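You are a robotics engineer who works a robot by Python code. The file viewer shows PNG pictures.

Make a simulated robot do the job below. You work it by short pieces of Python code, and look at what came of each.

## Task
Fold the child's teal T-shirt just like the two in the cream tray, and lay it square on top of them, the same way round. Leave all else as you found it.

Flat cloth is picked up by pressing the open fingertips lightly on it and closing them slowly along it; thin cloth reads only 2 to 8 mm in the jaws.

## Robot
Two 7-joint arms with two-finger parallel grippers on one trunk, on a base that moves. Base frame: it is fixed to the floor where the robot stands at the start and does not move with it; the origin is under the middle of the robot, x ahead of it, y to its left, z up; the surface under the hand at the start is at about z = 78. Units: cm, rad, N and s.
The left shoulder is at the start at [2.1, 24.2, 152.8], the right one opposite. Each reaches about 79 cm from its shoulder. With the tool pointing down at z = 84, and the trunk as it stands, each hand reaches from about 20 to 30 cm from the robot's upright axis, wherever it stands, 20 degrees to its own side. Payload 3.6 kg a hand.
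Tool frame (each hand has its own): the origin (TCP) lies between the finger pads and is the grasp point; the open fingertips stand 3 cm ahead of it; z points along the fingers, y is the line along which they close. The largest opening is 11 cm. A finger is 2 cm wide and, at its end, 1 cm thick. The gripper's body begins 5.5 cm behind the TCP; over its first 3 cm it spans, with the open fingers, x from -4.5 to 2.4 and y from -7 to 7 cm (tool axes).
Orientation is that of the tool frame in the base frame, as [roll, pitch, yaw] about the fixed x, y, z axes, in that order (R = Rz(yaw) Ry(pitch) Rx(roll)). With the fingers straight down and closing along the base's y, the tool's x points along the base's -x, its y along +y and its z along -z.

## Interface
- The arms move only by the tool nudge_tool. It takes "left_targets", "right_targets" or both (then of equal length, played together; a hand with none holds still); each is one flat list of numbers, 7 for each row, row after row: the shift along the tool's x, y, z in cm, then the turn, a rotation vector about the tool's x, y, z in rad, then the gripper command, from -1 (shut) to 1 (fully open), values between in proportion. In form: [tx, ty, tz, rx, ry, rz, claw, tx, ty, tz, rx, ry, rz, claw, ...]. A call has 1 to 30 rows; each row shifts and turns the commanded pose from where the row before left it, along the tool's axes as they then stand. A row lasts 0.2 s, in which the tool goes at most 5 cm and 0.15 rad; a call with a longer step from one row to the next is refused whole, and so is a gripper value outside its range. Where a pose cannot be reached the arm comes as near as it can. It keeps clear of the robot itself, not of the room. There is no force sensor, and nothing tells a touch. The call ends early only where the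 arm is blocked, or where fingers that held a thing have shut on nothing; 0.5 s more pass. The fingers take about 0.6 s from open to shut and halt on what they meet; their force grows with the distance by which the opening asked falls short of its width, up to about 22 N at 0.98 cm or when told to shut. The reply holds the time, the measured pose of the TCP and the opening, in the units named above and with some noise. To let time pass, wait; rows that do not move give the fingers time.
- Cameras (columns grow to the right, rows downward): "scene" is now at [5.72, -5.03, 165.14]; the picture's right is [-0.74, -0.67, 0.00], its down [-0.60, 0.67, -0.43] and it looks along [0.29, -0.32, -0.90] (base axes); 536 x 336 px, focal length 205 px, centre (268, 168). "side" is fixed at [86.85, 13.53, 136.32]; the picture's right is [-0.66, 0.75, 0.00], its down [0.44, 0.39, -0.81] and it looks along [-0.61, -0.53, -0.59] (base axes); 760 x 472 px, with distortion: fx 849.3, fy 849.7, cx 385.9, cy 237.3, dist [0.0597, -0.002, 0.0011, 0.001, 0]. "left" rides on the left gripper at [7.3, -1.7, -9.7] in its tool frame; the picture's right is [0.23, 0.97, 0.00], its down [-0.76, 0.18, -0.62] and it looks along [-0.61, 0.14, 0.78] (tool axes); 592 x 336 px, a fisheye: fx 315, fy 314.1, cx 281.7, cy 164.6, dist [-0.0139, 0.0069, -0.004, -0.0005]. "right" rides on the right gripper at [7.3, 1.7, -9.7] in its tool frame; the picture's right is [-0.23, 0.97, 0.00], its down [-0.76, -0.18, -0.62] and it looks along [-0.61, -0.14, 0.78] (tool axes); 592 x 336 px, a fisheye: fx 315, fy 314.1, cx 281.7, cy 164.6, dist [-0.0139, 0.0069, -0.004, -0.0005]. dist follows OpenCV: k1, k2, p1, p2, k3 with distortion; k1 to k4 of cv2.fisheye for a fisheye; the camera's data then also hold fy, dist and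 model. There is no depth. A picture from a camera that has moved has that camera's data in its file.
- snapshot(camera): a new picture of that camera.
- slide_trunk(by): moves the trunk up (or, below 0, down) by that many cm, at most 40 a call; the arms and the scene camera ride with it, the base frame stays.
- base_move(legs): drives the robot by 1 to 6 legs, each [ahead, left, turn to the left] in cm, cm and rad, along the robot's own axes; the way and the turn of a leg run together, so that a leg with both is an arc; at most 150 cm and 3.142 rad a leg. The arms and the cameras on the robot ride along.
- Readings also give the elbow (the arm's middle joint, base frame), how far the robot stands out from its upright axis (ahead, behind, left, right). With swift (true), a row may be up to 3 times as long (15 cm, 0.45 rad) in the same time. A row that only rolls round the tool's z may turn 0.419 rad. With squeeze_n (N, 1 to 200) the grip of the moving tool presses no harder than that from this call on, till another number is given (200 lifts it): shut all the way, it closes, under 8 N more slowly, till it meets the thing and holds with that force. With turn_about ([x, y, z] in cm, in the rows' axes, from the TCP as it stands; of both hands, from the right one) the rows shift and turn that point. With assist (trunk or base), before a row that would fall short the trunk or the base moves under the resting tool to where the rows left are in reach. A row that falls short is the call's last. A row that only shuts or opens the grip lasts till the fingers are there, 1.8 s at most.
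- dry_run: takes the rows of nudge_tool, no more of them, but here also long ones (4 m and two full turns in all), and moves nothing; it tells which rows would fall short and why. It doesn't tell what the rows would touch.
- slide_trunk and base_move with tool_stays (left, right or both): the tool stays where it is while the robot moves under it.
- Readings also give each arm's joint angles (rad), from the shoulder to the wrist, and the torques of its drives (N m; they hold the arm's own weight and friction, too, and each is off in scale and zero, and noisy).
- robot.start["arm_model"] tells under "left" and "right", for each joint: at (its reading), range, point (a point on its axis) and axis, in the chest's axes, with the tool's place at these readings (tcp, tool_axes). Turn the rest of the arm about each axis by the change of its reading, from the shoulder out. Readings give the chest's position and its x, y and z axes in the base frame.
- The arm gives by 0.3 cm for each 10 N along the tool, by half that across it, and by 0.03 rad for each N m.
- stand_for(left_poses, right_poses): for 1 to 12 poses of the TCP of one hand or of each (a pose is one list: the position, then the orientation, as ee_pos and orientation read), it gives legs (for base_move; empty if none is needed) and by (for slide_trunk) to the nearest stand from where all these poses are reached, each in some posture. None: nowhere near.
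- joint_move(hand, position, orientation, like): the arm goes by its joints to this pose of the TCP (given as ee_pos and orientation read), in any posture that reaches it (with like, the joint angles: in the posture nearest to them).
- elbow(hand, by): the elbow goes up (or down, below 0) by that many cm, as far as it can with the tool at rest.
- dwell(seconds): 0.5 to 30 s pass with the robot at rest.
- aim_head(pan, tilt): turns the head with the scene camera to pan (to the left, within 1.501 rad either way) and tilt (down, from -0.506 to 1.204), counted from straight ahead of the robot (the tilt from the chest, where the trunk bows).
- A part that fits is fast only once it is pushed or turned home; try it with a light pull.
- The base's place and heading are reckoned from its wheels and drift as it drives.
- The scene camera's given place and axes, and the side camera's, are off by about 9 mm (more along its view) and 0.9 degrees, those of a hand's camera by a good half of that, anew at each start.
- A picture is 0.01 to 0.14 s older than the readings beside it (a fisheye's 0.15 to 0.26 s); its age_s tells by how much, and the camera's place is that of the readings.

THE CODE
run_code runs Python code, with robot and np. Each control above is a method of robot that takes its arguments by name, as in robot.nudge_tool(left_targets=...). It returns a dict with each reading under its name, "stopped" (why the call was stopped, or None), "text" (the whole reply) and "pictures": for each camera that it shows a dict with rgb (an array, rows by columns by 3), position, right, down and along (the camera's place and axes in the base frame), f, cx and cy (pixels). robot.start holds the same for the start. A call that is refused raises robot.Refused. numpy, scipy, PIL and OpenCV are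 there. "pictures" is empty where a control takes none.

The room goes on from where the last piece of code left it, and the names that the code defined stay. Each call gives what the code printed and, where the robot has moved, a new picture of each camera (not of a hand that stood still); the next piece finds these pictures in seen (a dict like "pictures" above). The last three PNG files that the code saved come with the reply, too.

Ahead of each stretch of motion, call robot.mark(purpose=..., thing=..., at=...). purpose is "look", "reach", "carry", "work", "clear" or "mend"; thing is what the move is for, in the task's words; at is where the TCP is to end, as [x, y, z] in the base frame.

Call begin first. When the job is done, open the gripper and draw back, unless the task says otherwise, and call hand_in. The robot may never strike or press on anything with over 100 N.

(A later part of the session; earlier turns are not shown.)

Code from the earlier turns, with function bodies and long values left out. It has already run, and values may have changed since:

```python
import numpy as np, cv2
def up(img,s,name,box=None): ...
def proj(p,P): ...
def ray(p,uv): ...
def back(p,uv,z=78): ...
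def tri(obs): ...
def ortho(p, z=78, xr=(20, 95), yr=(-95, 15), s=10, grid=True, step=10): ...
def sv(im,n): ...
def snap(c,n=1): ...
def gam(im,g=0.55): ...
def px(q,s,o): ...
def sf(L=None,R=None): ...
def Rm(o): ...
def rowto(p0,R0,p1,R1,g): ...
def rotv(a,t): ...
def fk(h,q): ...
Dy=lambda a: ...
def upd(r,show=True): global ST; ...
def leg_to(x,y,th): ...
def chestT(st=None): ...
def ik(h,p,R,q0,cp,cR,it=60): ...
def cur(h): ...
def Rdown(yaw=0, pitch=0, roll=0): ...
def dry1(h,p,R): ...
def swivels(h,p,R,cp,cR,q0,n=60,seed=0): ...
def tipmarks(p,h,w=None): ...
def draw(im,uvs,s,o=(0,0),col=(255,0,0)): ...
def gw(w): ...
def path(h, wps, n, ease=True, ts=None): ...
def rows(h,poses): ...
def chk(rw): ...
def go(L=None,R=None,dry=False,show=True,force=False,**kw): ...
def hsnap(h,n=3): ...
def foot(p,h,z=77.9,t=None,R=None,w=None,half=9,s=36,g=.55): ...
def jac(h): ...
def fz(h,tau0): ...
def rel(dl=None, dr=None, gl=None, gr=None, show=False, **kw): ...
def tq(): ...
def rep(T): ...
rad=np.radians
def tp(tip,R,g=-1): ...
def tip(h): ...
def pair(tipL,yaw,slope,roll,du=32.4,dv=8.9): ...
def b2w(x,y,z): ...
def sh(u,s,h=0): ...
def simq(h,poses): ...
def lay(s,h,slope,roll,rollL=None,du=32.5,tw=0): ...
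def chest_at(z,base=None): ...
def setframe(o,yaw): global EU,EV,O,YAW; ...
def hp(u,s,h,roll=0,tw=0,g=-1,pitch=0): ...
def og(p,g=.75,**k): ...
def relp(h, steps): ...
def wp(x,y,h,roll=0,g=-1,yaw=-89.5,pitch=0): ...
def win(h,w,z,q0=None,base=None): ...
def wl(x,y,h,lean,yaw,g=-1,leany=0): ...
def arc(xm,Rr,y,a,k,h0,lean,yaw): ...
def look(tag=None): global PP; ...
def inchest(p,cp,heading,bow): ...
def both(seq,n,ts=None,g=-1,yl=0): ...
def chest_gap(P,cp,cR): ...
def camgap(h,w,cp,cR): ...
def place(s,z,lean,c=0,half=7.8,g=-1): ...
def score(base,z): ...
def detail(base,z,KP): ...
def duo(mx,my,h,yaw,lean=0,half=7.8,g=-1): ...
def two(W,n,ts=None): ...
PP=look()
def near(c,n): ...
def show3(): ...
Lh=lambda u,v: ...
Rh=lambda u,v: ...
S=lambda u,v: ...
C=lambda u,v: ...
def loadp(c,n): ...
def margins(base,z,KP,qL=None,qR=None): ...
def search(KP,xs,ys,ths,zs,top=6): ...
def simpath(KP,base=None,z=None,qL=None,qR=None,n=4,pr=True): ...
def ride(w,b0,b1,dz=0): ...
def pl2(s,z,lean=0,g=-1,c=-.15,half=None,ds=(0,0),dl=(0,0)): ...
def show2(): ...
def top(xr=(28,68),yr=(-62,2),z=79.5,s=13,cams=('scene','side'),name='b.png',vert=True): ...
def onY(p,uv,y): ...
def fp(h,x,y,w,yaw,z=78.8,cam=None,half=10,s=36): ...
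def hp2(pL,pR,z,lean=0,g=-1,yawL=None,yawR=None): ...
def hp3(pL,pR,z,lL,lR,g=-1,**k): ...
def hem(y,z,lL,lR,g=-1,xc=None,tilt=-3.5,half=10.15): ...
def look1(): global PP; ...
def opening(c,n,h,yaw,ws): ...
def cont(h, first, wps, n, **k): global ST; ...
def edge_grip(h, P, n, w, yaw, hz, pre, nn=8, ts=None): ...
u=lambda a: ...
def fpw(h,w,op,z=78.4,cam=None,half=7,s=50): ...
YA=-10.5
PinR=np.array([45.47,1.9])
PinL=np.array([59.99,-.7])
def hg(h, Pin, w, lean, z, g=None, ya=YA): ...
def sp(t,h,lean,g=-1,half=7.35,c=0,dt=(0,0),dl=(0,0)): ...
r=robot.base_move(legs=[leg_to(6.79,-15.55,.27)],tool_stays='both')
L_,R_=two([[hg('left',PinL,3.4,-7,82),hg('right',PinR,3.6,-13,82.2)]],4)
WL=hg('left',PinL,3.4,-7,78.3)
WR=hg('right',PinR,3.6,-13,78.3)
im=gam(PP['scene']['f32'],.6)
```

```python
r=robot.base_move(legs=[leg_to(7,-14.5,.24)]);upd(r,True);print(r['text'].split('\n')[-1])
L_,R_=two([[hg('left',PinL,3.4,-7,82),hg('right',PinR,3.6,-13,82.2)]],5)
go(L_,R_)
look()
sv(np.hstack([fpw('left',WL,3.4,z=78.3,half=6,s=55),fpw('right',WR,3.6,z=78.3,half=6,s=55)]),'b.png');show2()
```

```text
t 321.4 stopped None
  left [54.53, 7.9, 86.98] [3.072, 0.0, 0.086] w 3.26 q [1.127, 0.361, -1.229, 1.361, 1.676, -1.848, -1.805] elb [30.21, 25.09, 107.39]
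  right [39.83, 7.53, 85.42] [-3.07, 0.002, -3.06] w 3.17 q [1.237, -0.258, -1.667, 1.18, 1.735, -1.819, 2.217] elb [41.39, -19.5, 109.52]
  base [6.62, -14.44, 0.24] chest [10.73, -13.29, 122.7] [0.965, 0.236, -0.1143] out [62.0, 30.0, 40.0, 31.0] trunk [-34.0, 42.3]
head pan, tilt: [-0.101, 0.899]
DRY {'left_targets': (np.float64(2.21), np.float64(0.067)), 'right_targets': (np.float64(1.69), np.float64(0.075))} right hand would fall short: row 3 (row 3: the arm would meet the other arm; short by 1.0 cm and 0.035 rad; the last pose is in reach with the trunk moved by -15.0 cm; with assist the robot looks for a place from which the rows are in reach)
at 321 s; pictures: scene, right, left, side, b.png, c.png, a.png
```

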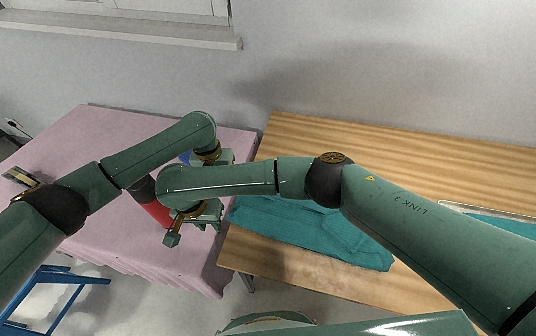

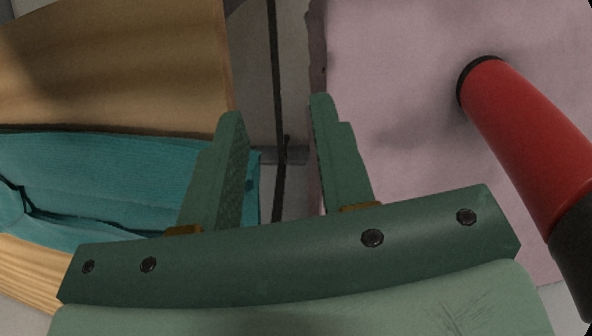

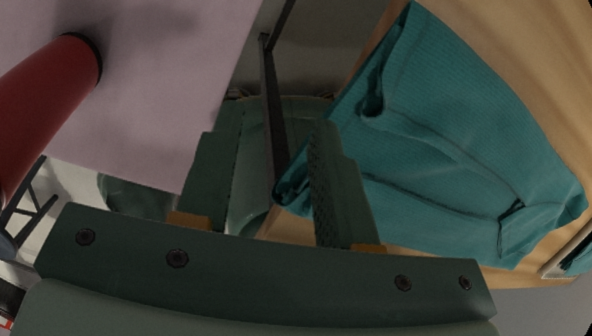

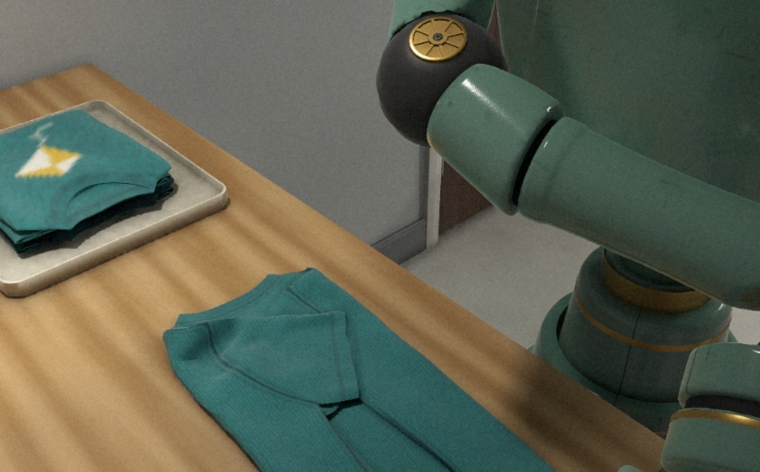

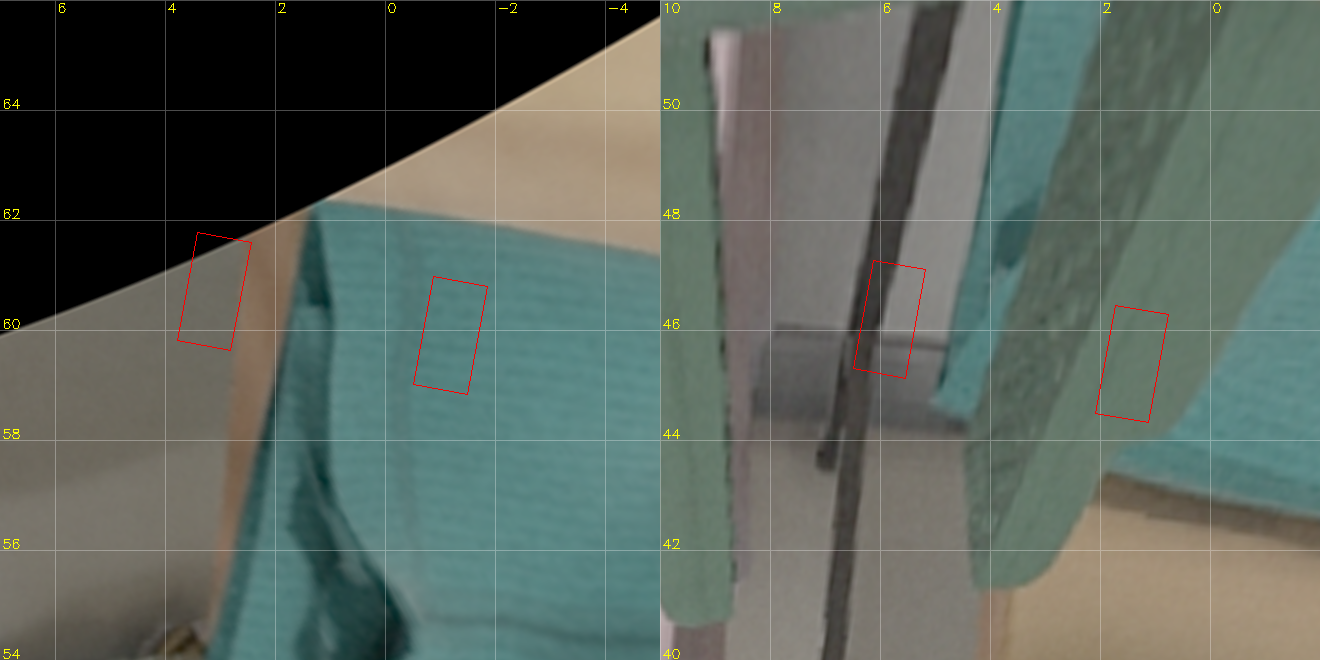

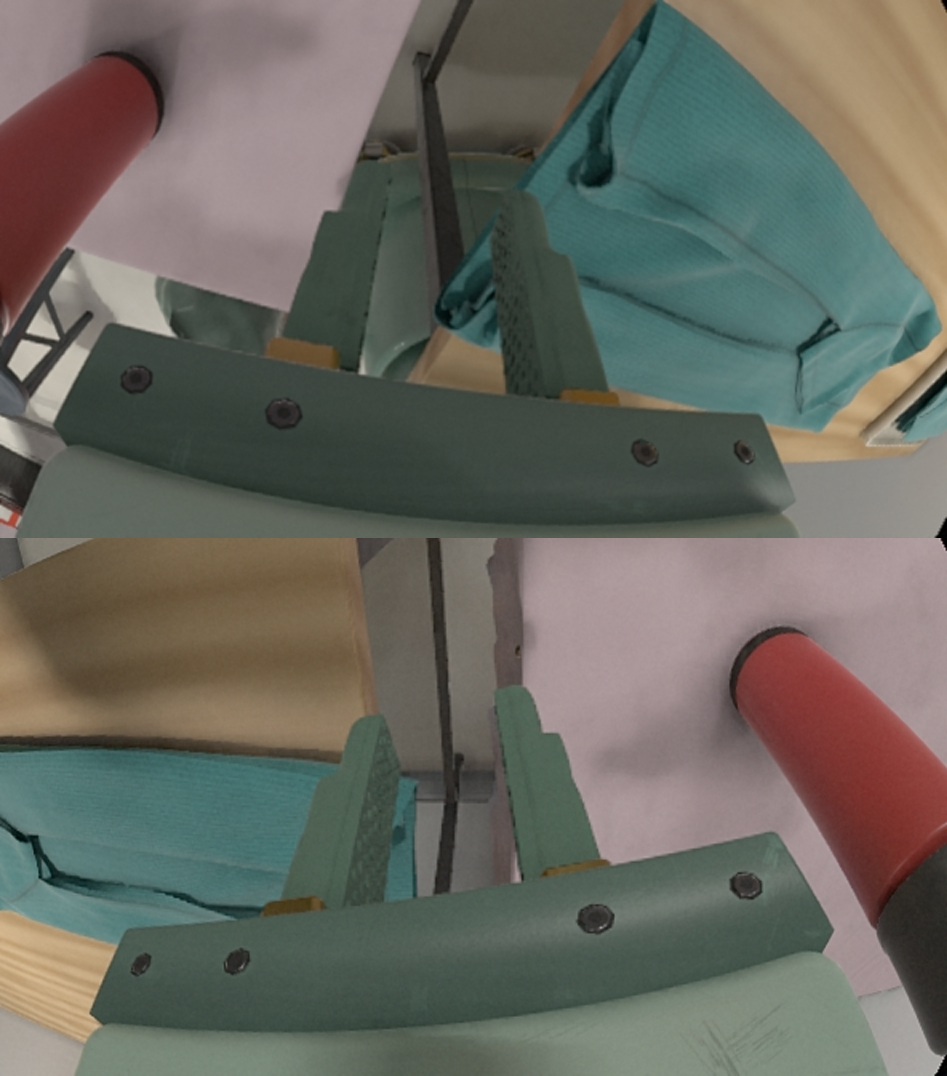

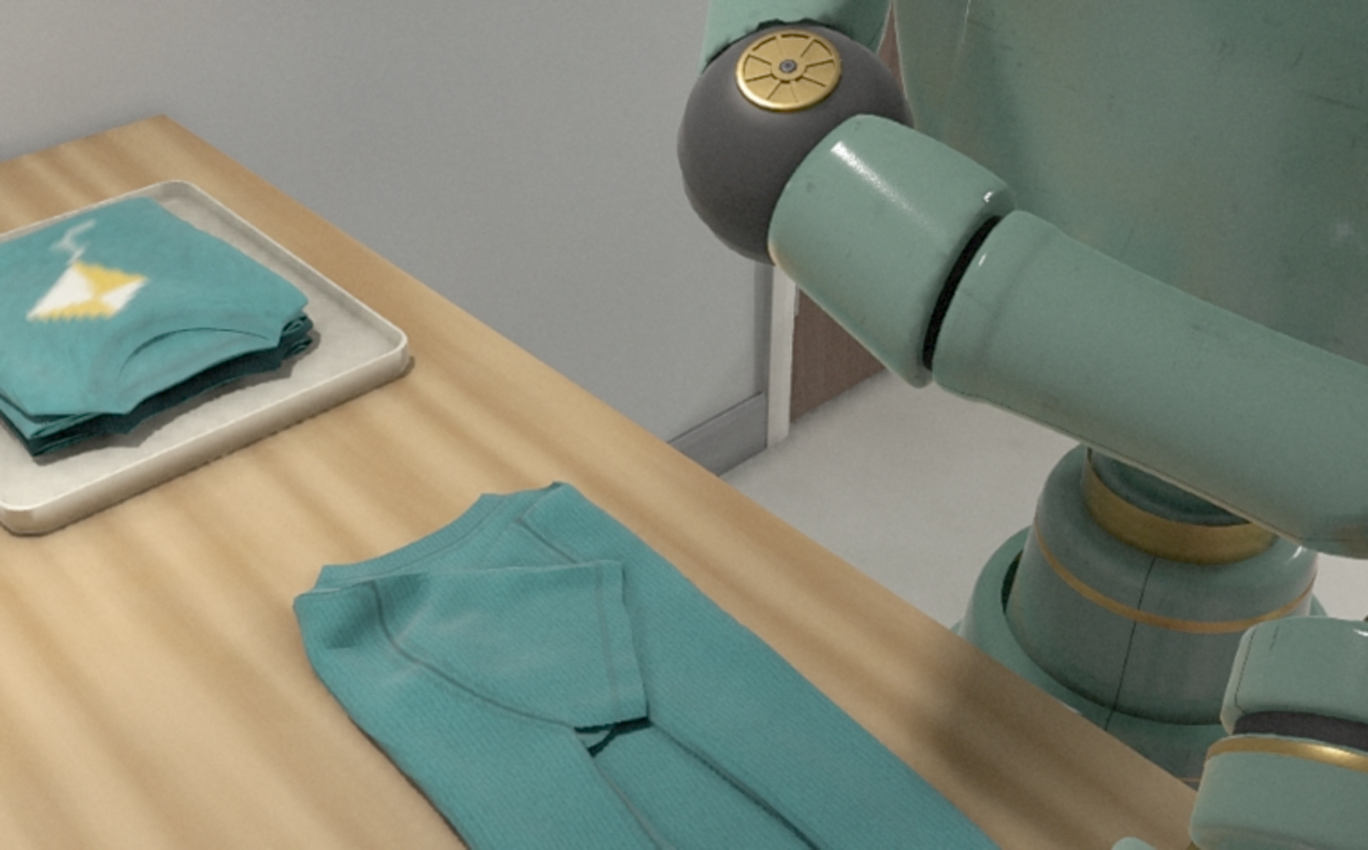

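```python
def hg(h,Pin,w,lean,z,g=None,ya=YA,spl=0):
    Rr=rotv([0,0,1],rad(ya))@rotv([0,1,0],rad(spl if h=='left' else -spl))@rotv([1,0,0],rad(lean))@Rdown(rad(180 if h=='left' else 0))
    yv=Rr[:,1]*np.sign(Rr[1,1])
    return tp(np.r_[Pin,z]+yv*w/2,Rr,gw(w) if g is None else g)
PinL=np.array([60.1,-.85]);PinR=np.array([45.55,1.85])
for spl in(0,2):
    L_=path('left',[hg('left',PinL,3.4,-7,82,spl=spl)],5);L_+=[L_[-1]]
    R_=path('right',[hg('right',PinR,3.6,-13,82.2,spl=spl)],6)
    go(L_,R_,dry=True)
    L2=L_+[hg('left',PinL,3.4,-7,z,spl=spl) for z in(80,78.3)]+[hg('left',PinL,w,-7,78.3,spl=spl) for w in(2,.3)]
    R2=R_+[hg('right',PinR,3.6,-13,z,spl=spl) for z in(80,78.3)]+[hg('right',PinR,w,-13,78.3,spl=spl) for w in(2,.3)]
    for k in [sp(4,3,-8),sp(5,6,-8),sp(7,10,-6),sp(9.5,13,-4),sp(12,15,-2)]: L2.append(k[0]);R2.append(k[1])
    go(L2,R2,dry=True)
```

```text
DRY {'left_targets': (np.float64(2.25), np.float64(0.067)), 'right_targets': (np.float64(1.4), np.float64(0.061))} right hand would fall short: row 6 (row 6: the arm would meet the other arm; short by 0.8 cm and 0.035 rad; the last pose is in reach with the trunk moved by -15.0 cm; with assist the robot looks for a place from which the rows are in reach)
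DRY {'left_targets': (np.float64(4.53), np.float64(0.067)), 'right_targets': (np.float64(4.53), np.float64(0.089))} every row is in reach
DRY {'left_targets': (np.float64(2.27), np.float64(0.067)), 'right_targets': (np.float64(1.39), np.float64(0.062))} right hand would fall short: row 3, 4 (row 3: the arm would meet the other arm; short by 0.5 cm and 0.017 rad; the last pose is in reach with the trunk moved by -15.0 cm; with assist the robot looks for a place from which the rows are in reach)
DRY {'left_targets': (np.float64(4.53), np.float64(0.067)), 'right_targets': (np.float64(4.53), np.float64(0.096))} right hand would fall short: row 3, 4 (row 3: the arm would meet the other arm; short by 0.5 cm and 0.017 rad; another posture of the arm reaches the last pose; with assist the robot looks for a place from which the rows are in reach)
at 321 s; pictures: scene, side
```

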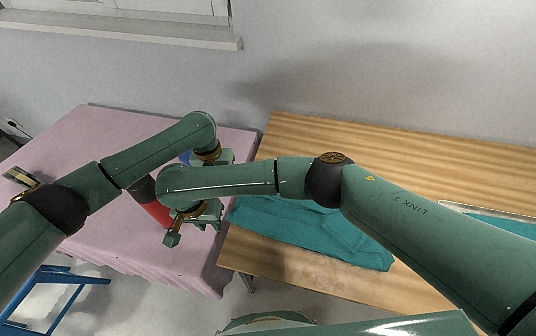

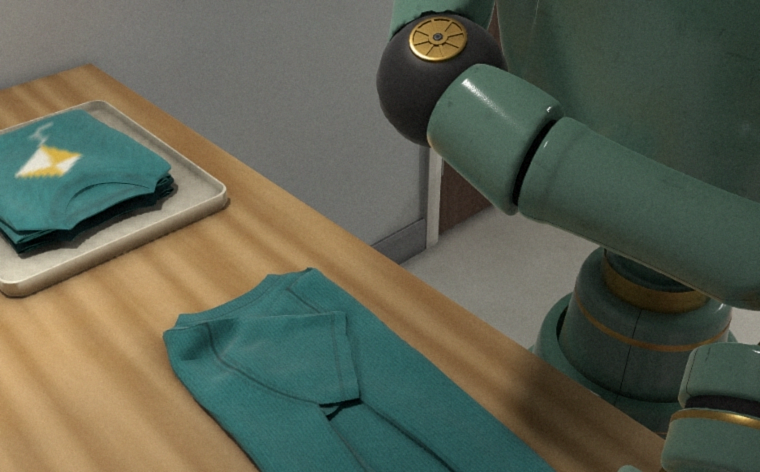

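```python
def plan(lL,lR,spl,zh=81.8):
    L_=path('left',[hg('left',PinL,3.4,lL,zh,spl=spl)],6)
    R_=path('right',[hg('right',PinR,3.6,lR,zh,spl=spl)],6)
    L2=L_+[hg('left',PinL,3.4,lL,z,spl=spl) for z in(80,78.3)]+[hg('left',PinL,w,lL,78.3,spl=spl) for w in(2,.3)]
    R2=R_+[hg('right',PinR,3.6,lR,z,spl=spl) for z in(80,78.3)]+[hg('right',PinR,w,lR,78.3,spl=spl) for w in(2,.3)]
    for k in [sp(4,3,-8,dl=(0,3)),sp(5,6,-8,dl=(0,3)),sp(7,10,-6,dl=(0,3)),sp(9.5,13,-4,dl=(0,3)),sp(12,15,-2,dl=(0,3))]: L2.append(k[0]);R2.append(k[1])
    return L_,R_,L2,R2
for a_ in[(-8,-9,0),(-8,-8,1.5),(-8,-7,0),(-8,-7,2)]:
    L_,R_,L2,R2=plan(*a_);print(a_);go(L_,R_,dry=True);go(L2,R2,dry=True)
```

```text
(-8, -9, 0)
DRY {'left_targets': (np.float64(1.86), np.float64(0.056)), 'right_targets': (np.float64(1.42), np.float64(0.056))} every row is in reach
DRY {'left_targets': (np.float64(4.53), np.float64(0.056)), 'right_targets': (np.float64(4.53), np.float64(0.072))} every row is in reach
(-8, -8, 1.5)
DRY {'left_targets': (np.float64(1.87), np.float64(0.056)), 'right_targets': (np.float64(1.41), np.float64(0.055))} every row is in reach
DRY {'left_targets': (np.float64(4.53), np.float64(0.056)), 'right_targets': (np.float64(4.53), np.float64(0.061))} every row is in reach
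(-8, -7, 0)
DRY {'left_targets': (np.float64(1.86), np.float64(0.056)), 'right_targets': (np.float64(1.43), np.float64(0.054))} right hand would fall short: row 5 (row 5: the arm would meet the other arm; short by 1.1 cm and 0.035 rad; the last pose is in reach with the trunk moved by -5.0 cm; with assist the robot looks for a place from which the rows are in reach)
DRY {'left_targets': (np.float64(4.53), np.float64(0.056)), 'right_targets': (np.float64(4.53), np.float64(0.054))} right hand would fall short: row 5 (row 5: the arm would meet the other arm; short by 1.1 cm and 0.035 rad; another posture of the arm reaches the last pose; with assist the robot looks for a place from which the rows are in reach)
(-8, -7, 2)
DRY {'left_targets': (np.float64(1.87), np.float64(0.056)), 'right_targets': (np.float64(1.41), np.float64(0.055))} right hand would fall short: row 5 (row 5: the arm would meet the other arm; short by 1.2 cm and 0.052 rad; the last pose is in reach with the trunk moved by -5.0 cm; with assist the robot looks for a place from which the rows are in reach)
DRY {'left_targets': (np.float64(4.53), np.float64(0.056)), 'right_targets': (np.float64(4.53), np.float64(0.055))} right hand would fall short: row 5 (row 5: the arm would meet the other arm; short by 1.2 cm and 0.052 rad; another posture of the arm reaches the last pose; with assist the robot looks for a place from which the rows are in reach)
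at 321 s; pictures: scene, side
```

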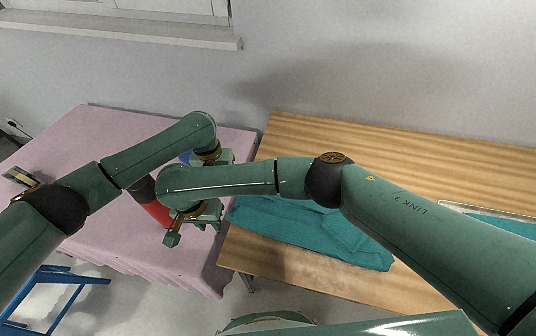

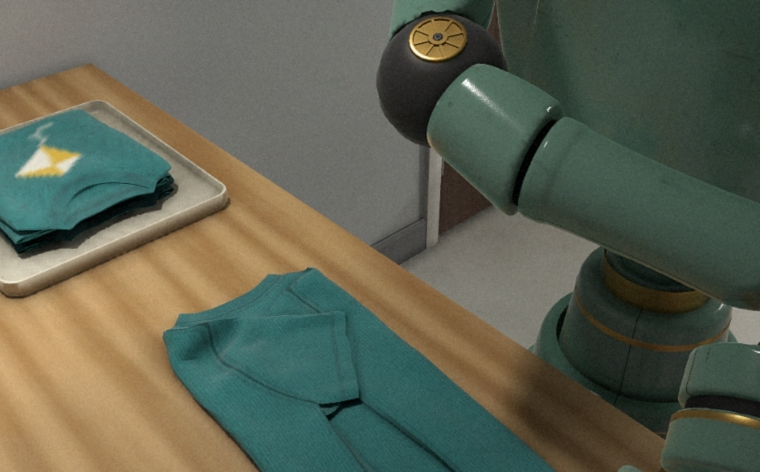

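```python
robot.mark(purpose='reach',thing="teal T-shirt (hem corners)",at=[45.9,4.0,84.5])
L_,R_,L2,R2=plan(-8,-8,1.5)
r=go(L_,R_)
look()
WL=hg('left',PinL,3.4,-8,78.3,spl=1.5);WR=hg('right',PinR,3.6,-8,78.3,spl=1.5)
sv(np.hstack([fpw('left',WL,3.4,z=78.3,half=6,s=55),fpw('right',WR,3.6,z=78.3,half=6,s=55)]),'b.png');show2()
```

```text
t 324.7 stopped None
  left [60.51, 1.25, 84.56] [3.004, 0.028, -0.181] w 3.26 q [1.47, -0.033, -1.97, 0.712, 2.26, -1.344, -2.491] elb [37.0, 14.3, 114.7]
  right [45.87, 4.04, 84.61] [-2.998, 0.024, 2.962] w 3.47 q [1.265, -0.188, -1.656, 1.08, 1.787, -1.843, 2.327] elb [42.91, -21.3, 110.0]
  base [6.62, -14.42, 0.24] chest [10.7, -13.2, 122.66] [0.965, 0.2359, -0.1145] out [67.0, 30.0, 30.0, 30.0] trunk [-34.0, 42.3]
at 325 s; pictures: scene, right, left, side, b.png, c.png, a.png
```

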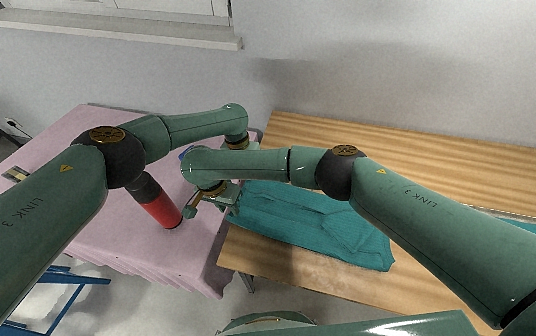

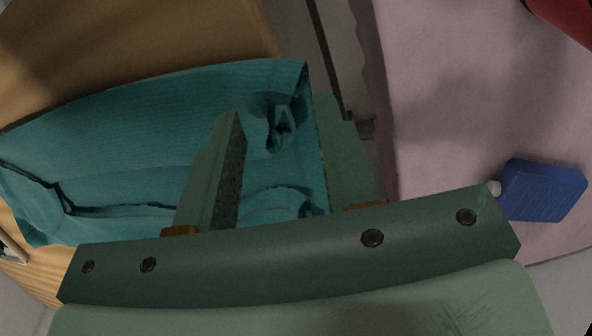

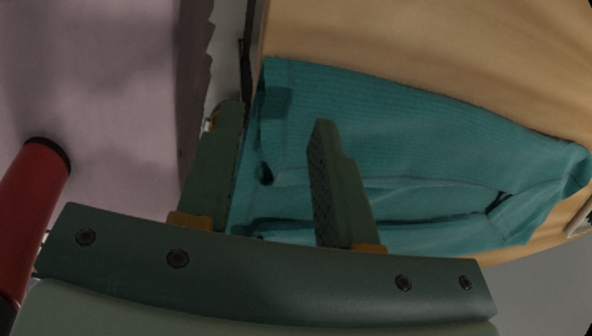

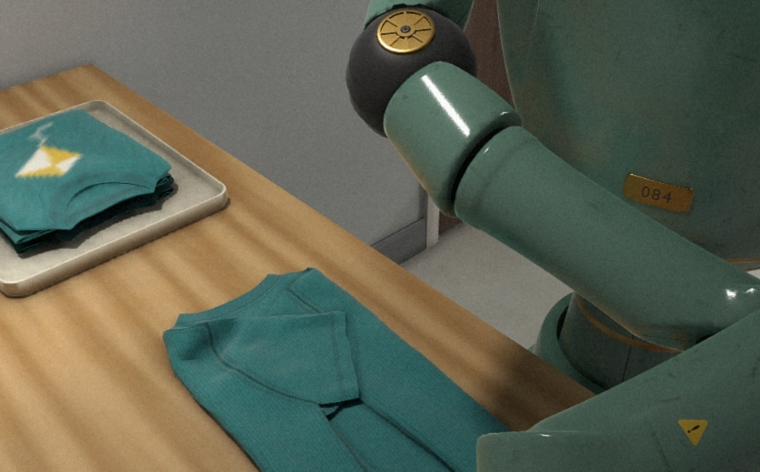

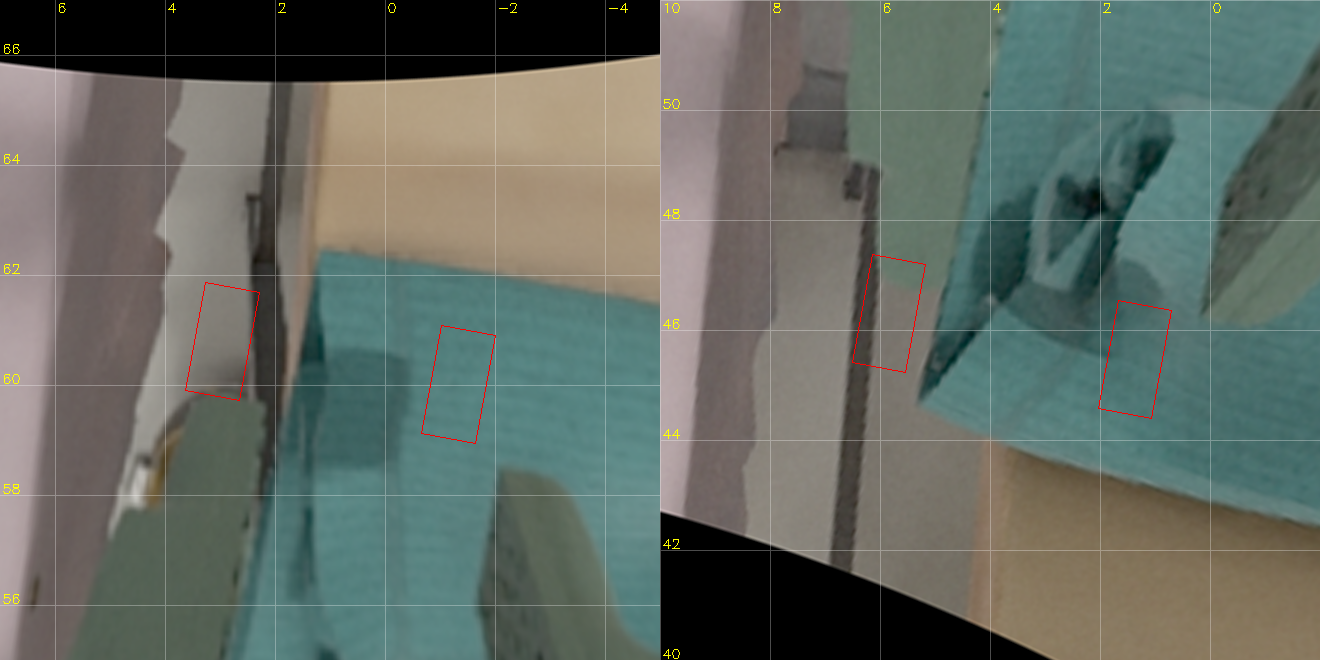

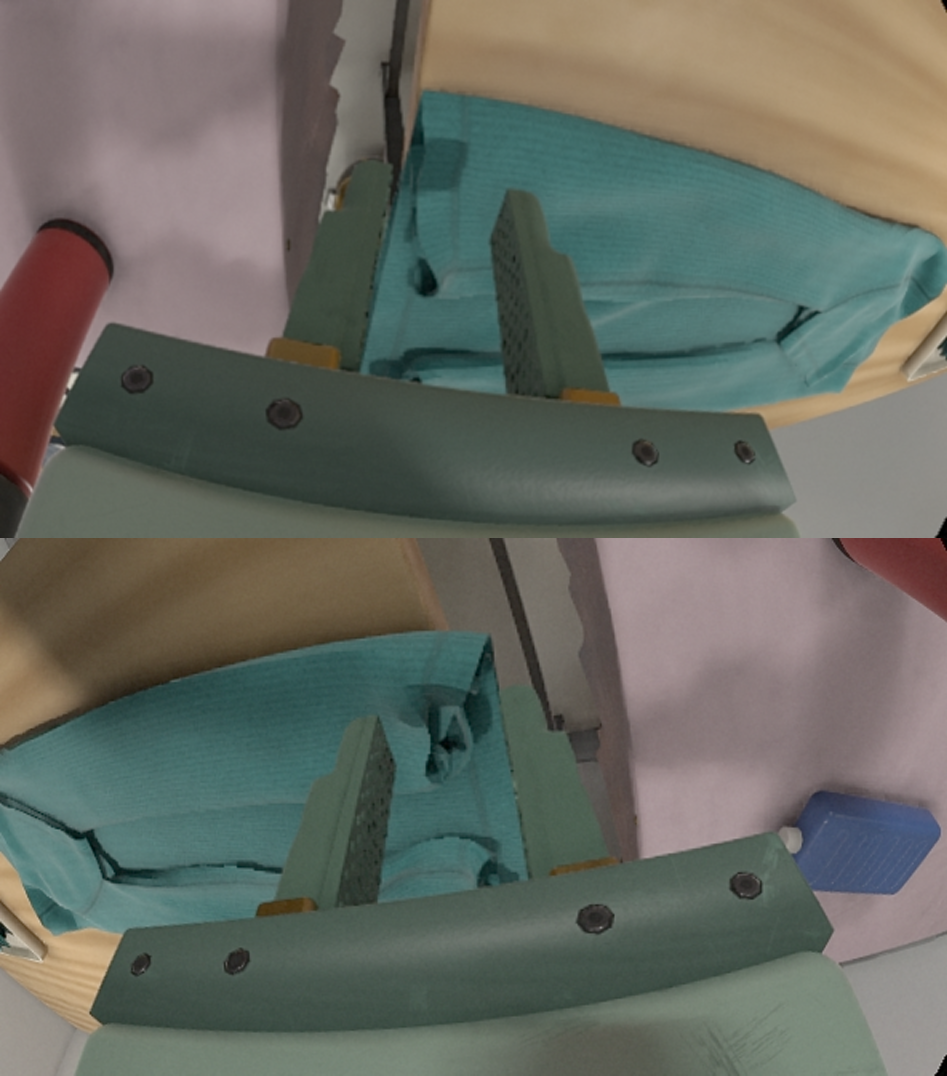

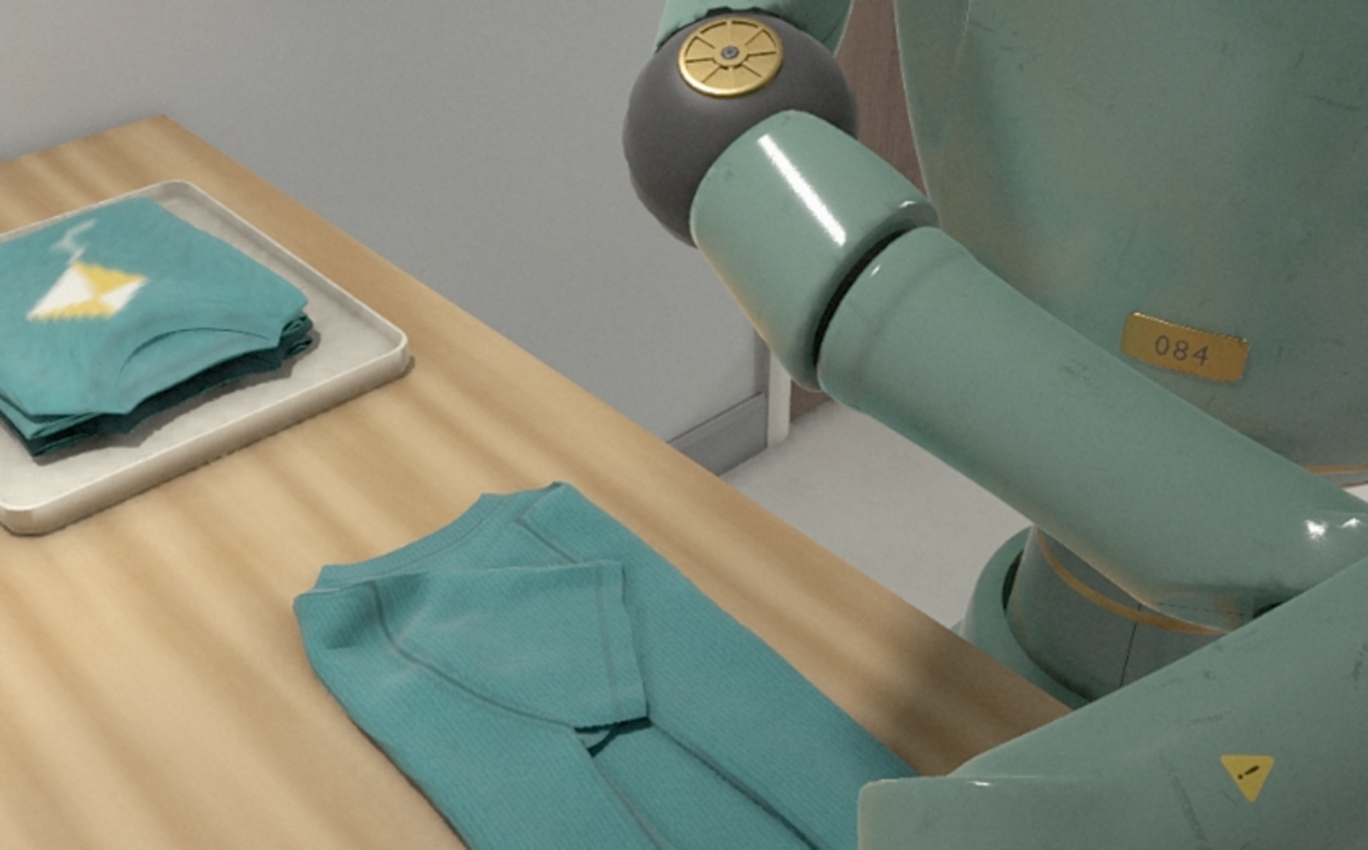

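```python
up(gam(PP['right']['f32'],.55),9,'a.png',(230,50,340,170))
ims=[]
im=gam(PP['right']['f32'],.55)[85:165,245:315].astype(np.float32);im=(im-im.min())/(np.percentile(im,99.5)-im.min());sv(cv2.resize((np.clip(im,0,1)*255).astype(np.uint8),None,fx=13,fy=13,interpolation=cv2.INTER_LANCZOS4),'c.png')
```

```text
at 325 s; pictures: a.png, c.png
```

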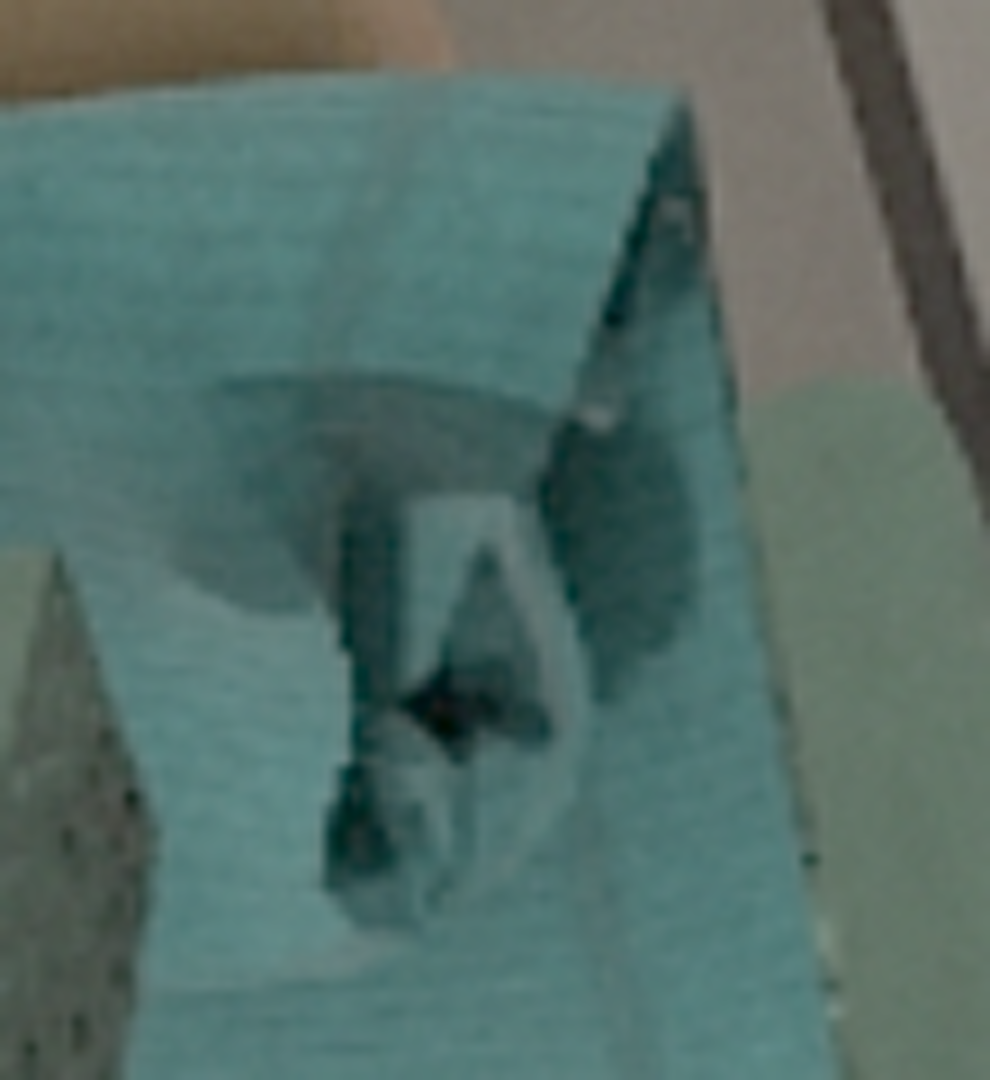

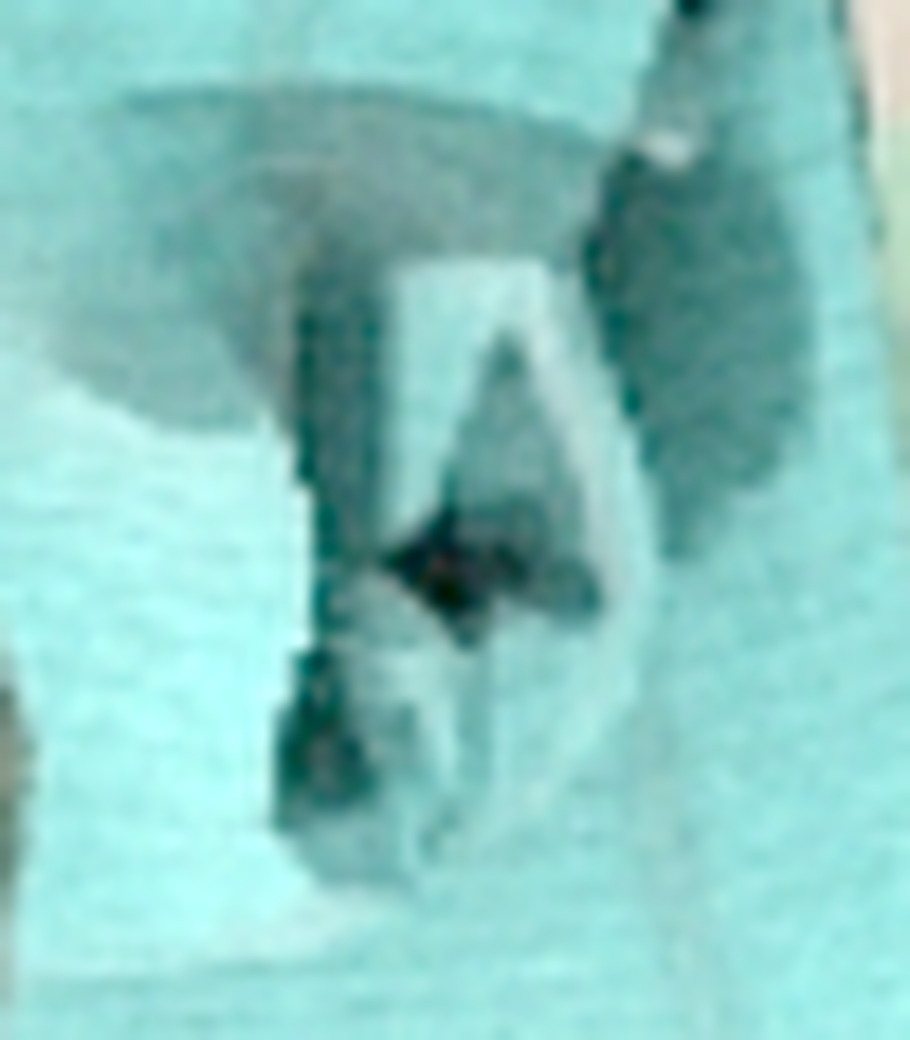

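```python
PinL=np.array([60.65,-1.35]);PinR=np.array([46.28,1.85]);M0=np.array([53.5,3.2])
def grip_rows(h,P,w,lean,z,spl=1.5,ya=-11):
    rw=path(h,[hg(h,P,w,lean,80.3,ya=ya,spl=spl),hg(h,P,w,lean,z,ya=ya,spl=spl)],5)
    rw+=[hg(h,P,max(x,.3),lean,z,g=gw(x),ya=ya,spl=spl) for x in list(np.linspace(w,.8,6)[1:])+[0]]
    rw+=[hg(h,P,.25,lean,z+.03,g=-1,ya=ya,spl=spl)]
    return rw
L_=grip_rows('left',PinL,3.4,-8,78.35);R_=grip_rows('right',PinR,3.7,-11,78.3)
robot.mark(purpose='reach',thing="teal T-shirt (hem corners)",at=[46.4,2.4,81.2])
r=go(L_,R_)
if r:
    look();show2()
```

```text
t 328.4 stopped None
  left [60.81, -0.85, 81.36] [3.002, 0.024, -0.192] w 0.26 q [1.428, -0.236, -2.365, 0.417, 2.679, -1.255, -2.707] elb [36.59, 8.39, 112.91]
  right [46.38, 2.69, 81.39] [-2.949, 0.031, 2.948] w 0.45 q [1.21, -0.208, -1.681, 0.974, 1.745, -1.822, 2.269] elb [41.81, -20.89, 108.5]
  base [6.62, -14.42, 0.24] chest [10.69, -13.23, 122.67] [0.9651, 0.2358, -0.1143] out [67.0, 30.0, 31.0, 30.0] trunk [-34.0, 42.3]
at 329 s; pictures: scene, right, left, side, c.png, a.png
```

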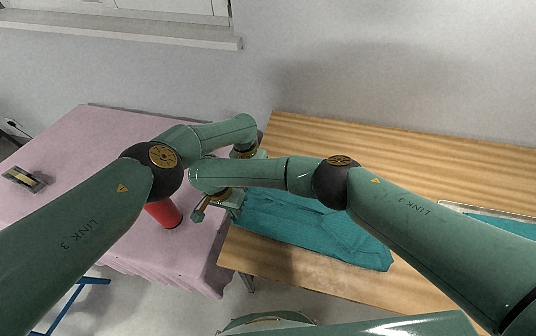

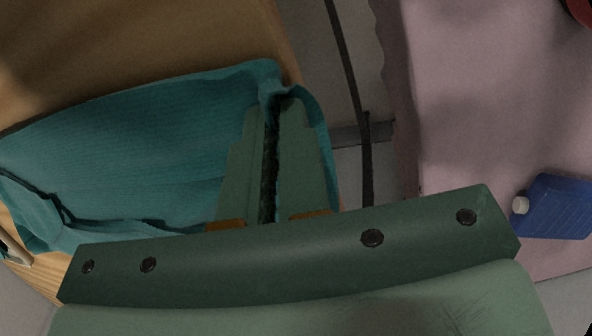

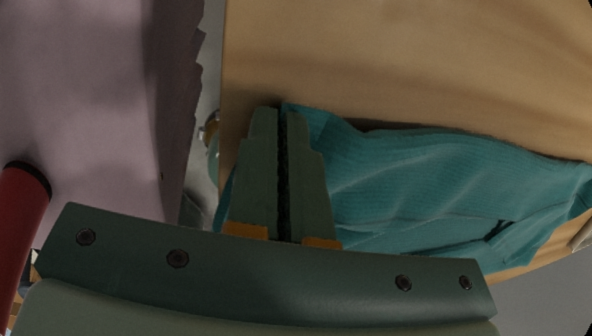

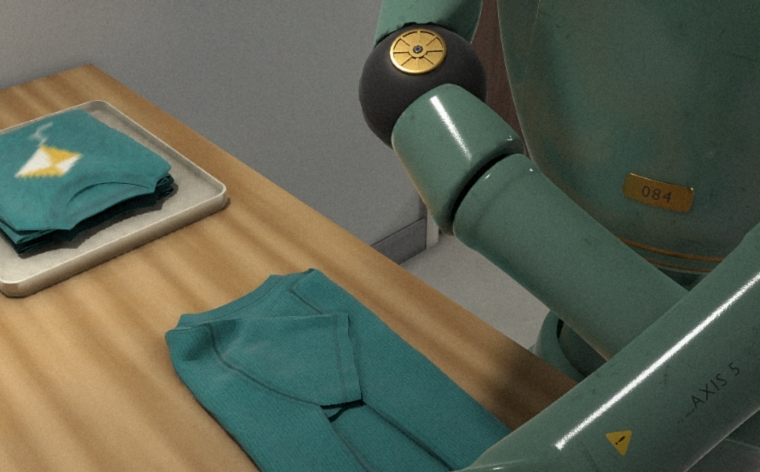

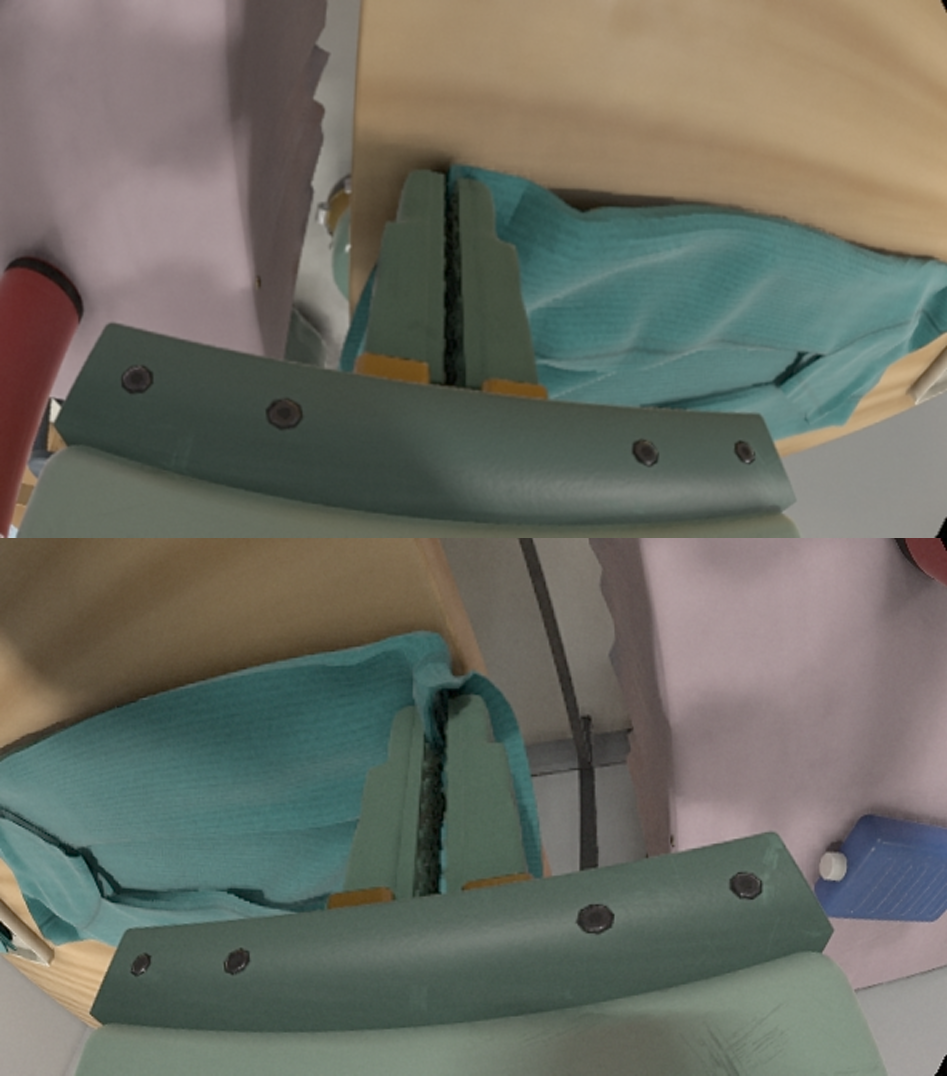

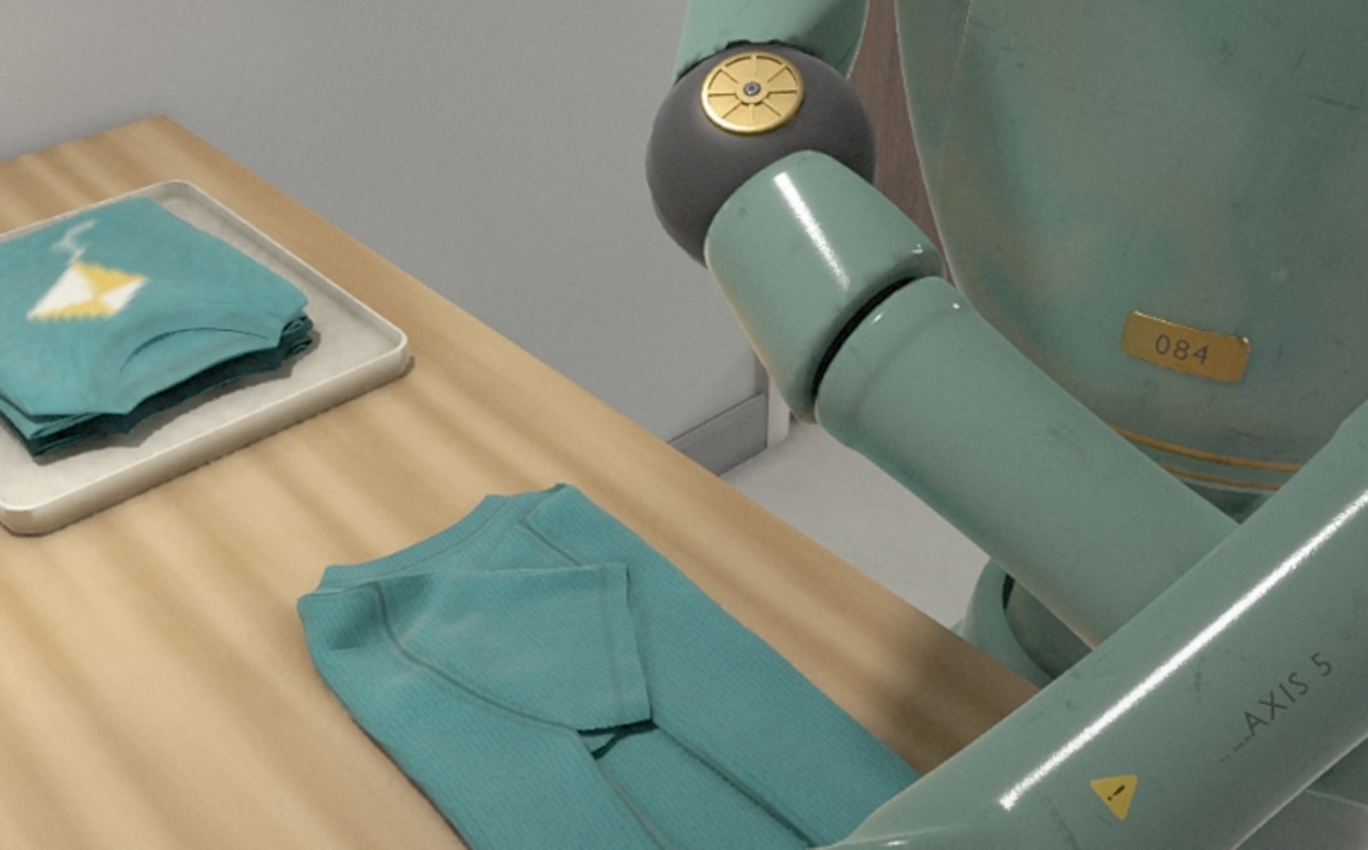

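```python
robot.mark(purpose='work',thing="teal T-shirt (fold hem up to the shoulders)",at=[45.8,-0.5,87])
k0=dict(c=.45)
L_,R_=two([sp(3.4,2.5,-8,dl=(0,-1),**k0),sp(5,6,-7,dl=(0,1),**k0)],5)
r=go(L_,R_)
look();show2()
uv=proj(PP['scene'],np.array([52,-4,82.]));u_,v_=int(uv[0]),int(uv[1])
up(gam(PP['scene']['f32'],.6),8,'b.png',(u_-60,v_-55,u_+80,v_+50))
```

```text
t 330.0 stopped None
  left [60.42, -2.65, 86.94] [3.016, 0.0, -0.168] w 0.26 q [1.578, -0.096, -2.115, 0.803, 2.358, -1.253, -2.407] elb [37.68, 12.59, 117.69]
  right [45.92, -0.47, 86.73] [-3.04, -0.005, 2.97] w 0.42 q [1.304, 0.017, -1.641, 1.389, 1.824, -1.855, 2.407] elb [45.8, -27.11, 110.7]
  base [6.62, -14.42, 0.24] chest [10.69, -13.24, 122.69] [0.9651, 0.2359, -0.1142] out [66.0, 30.0, 30.0, 30.0] trunk [-34.0, 42.3]
at 330 s; pictures: scene, right, left, side, c.png, a.png, b.png
```

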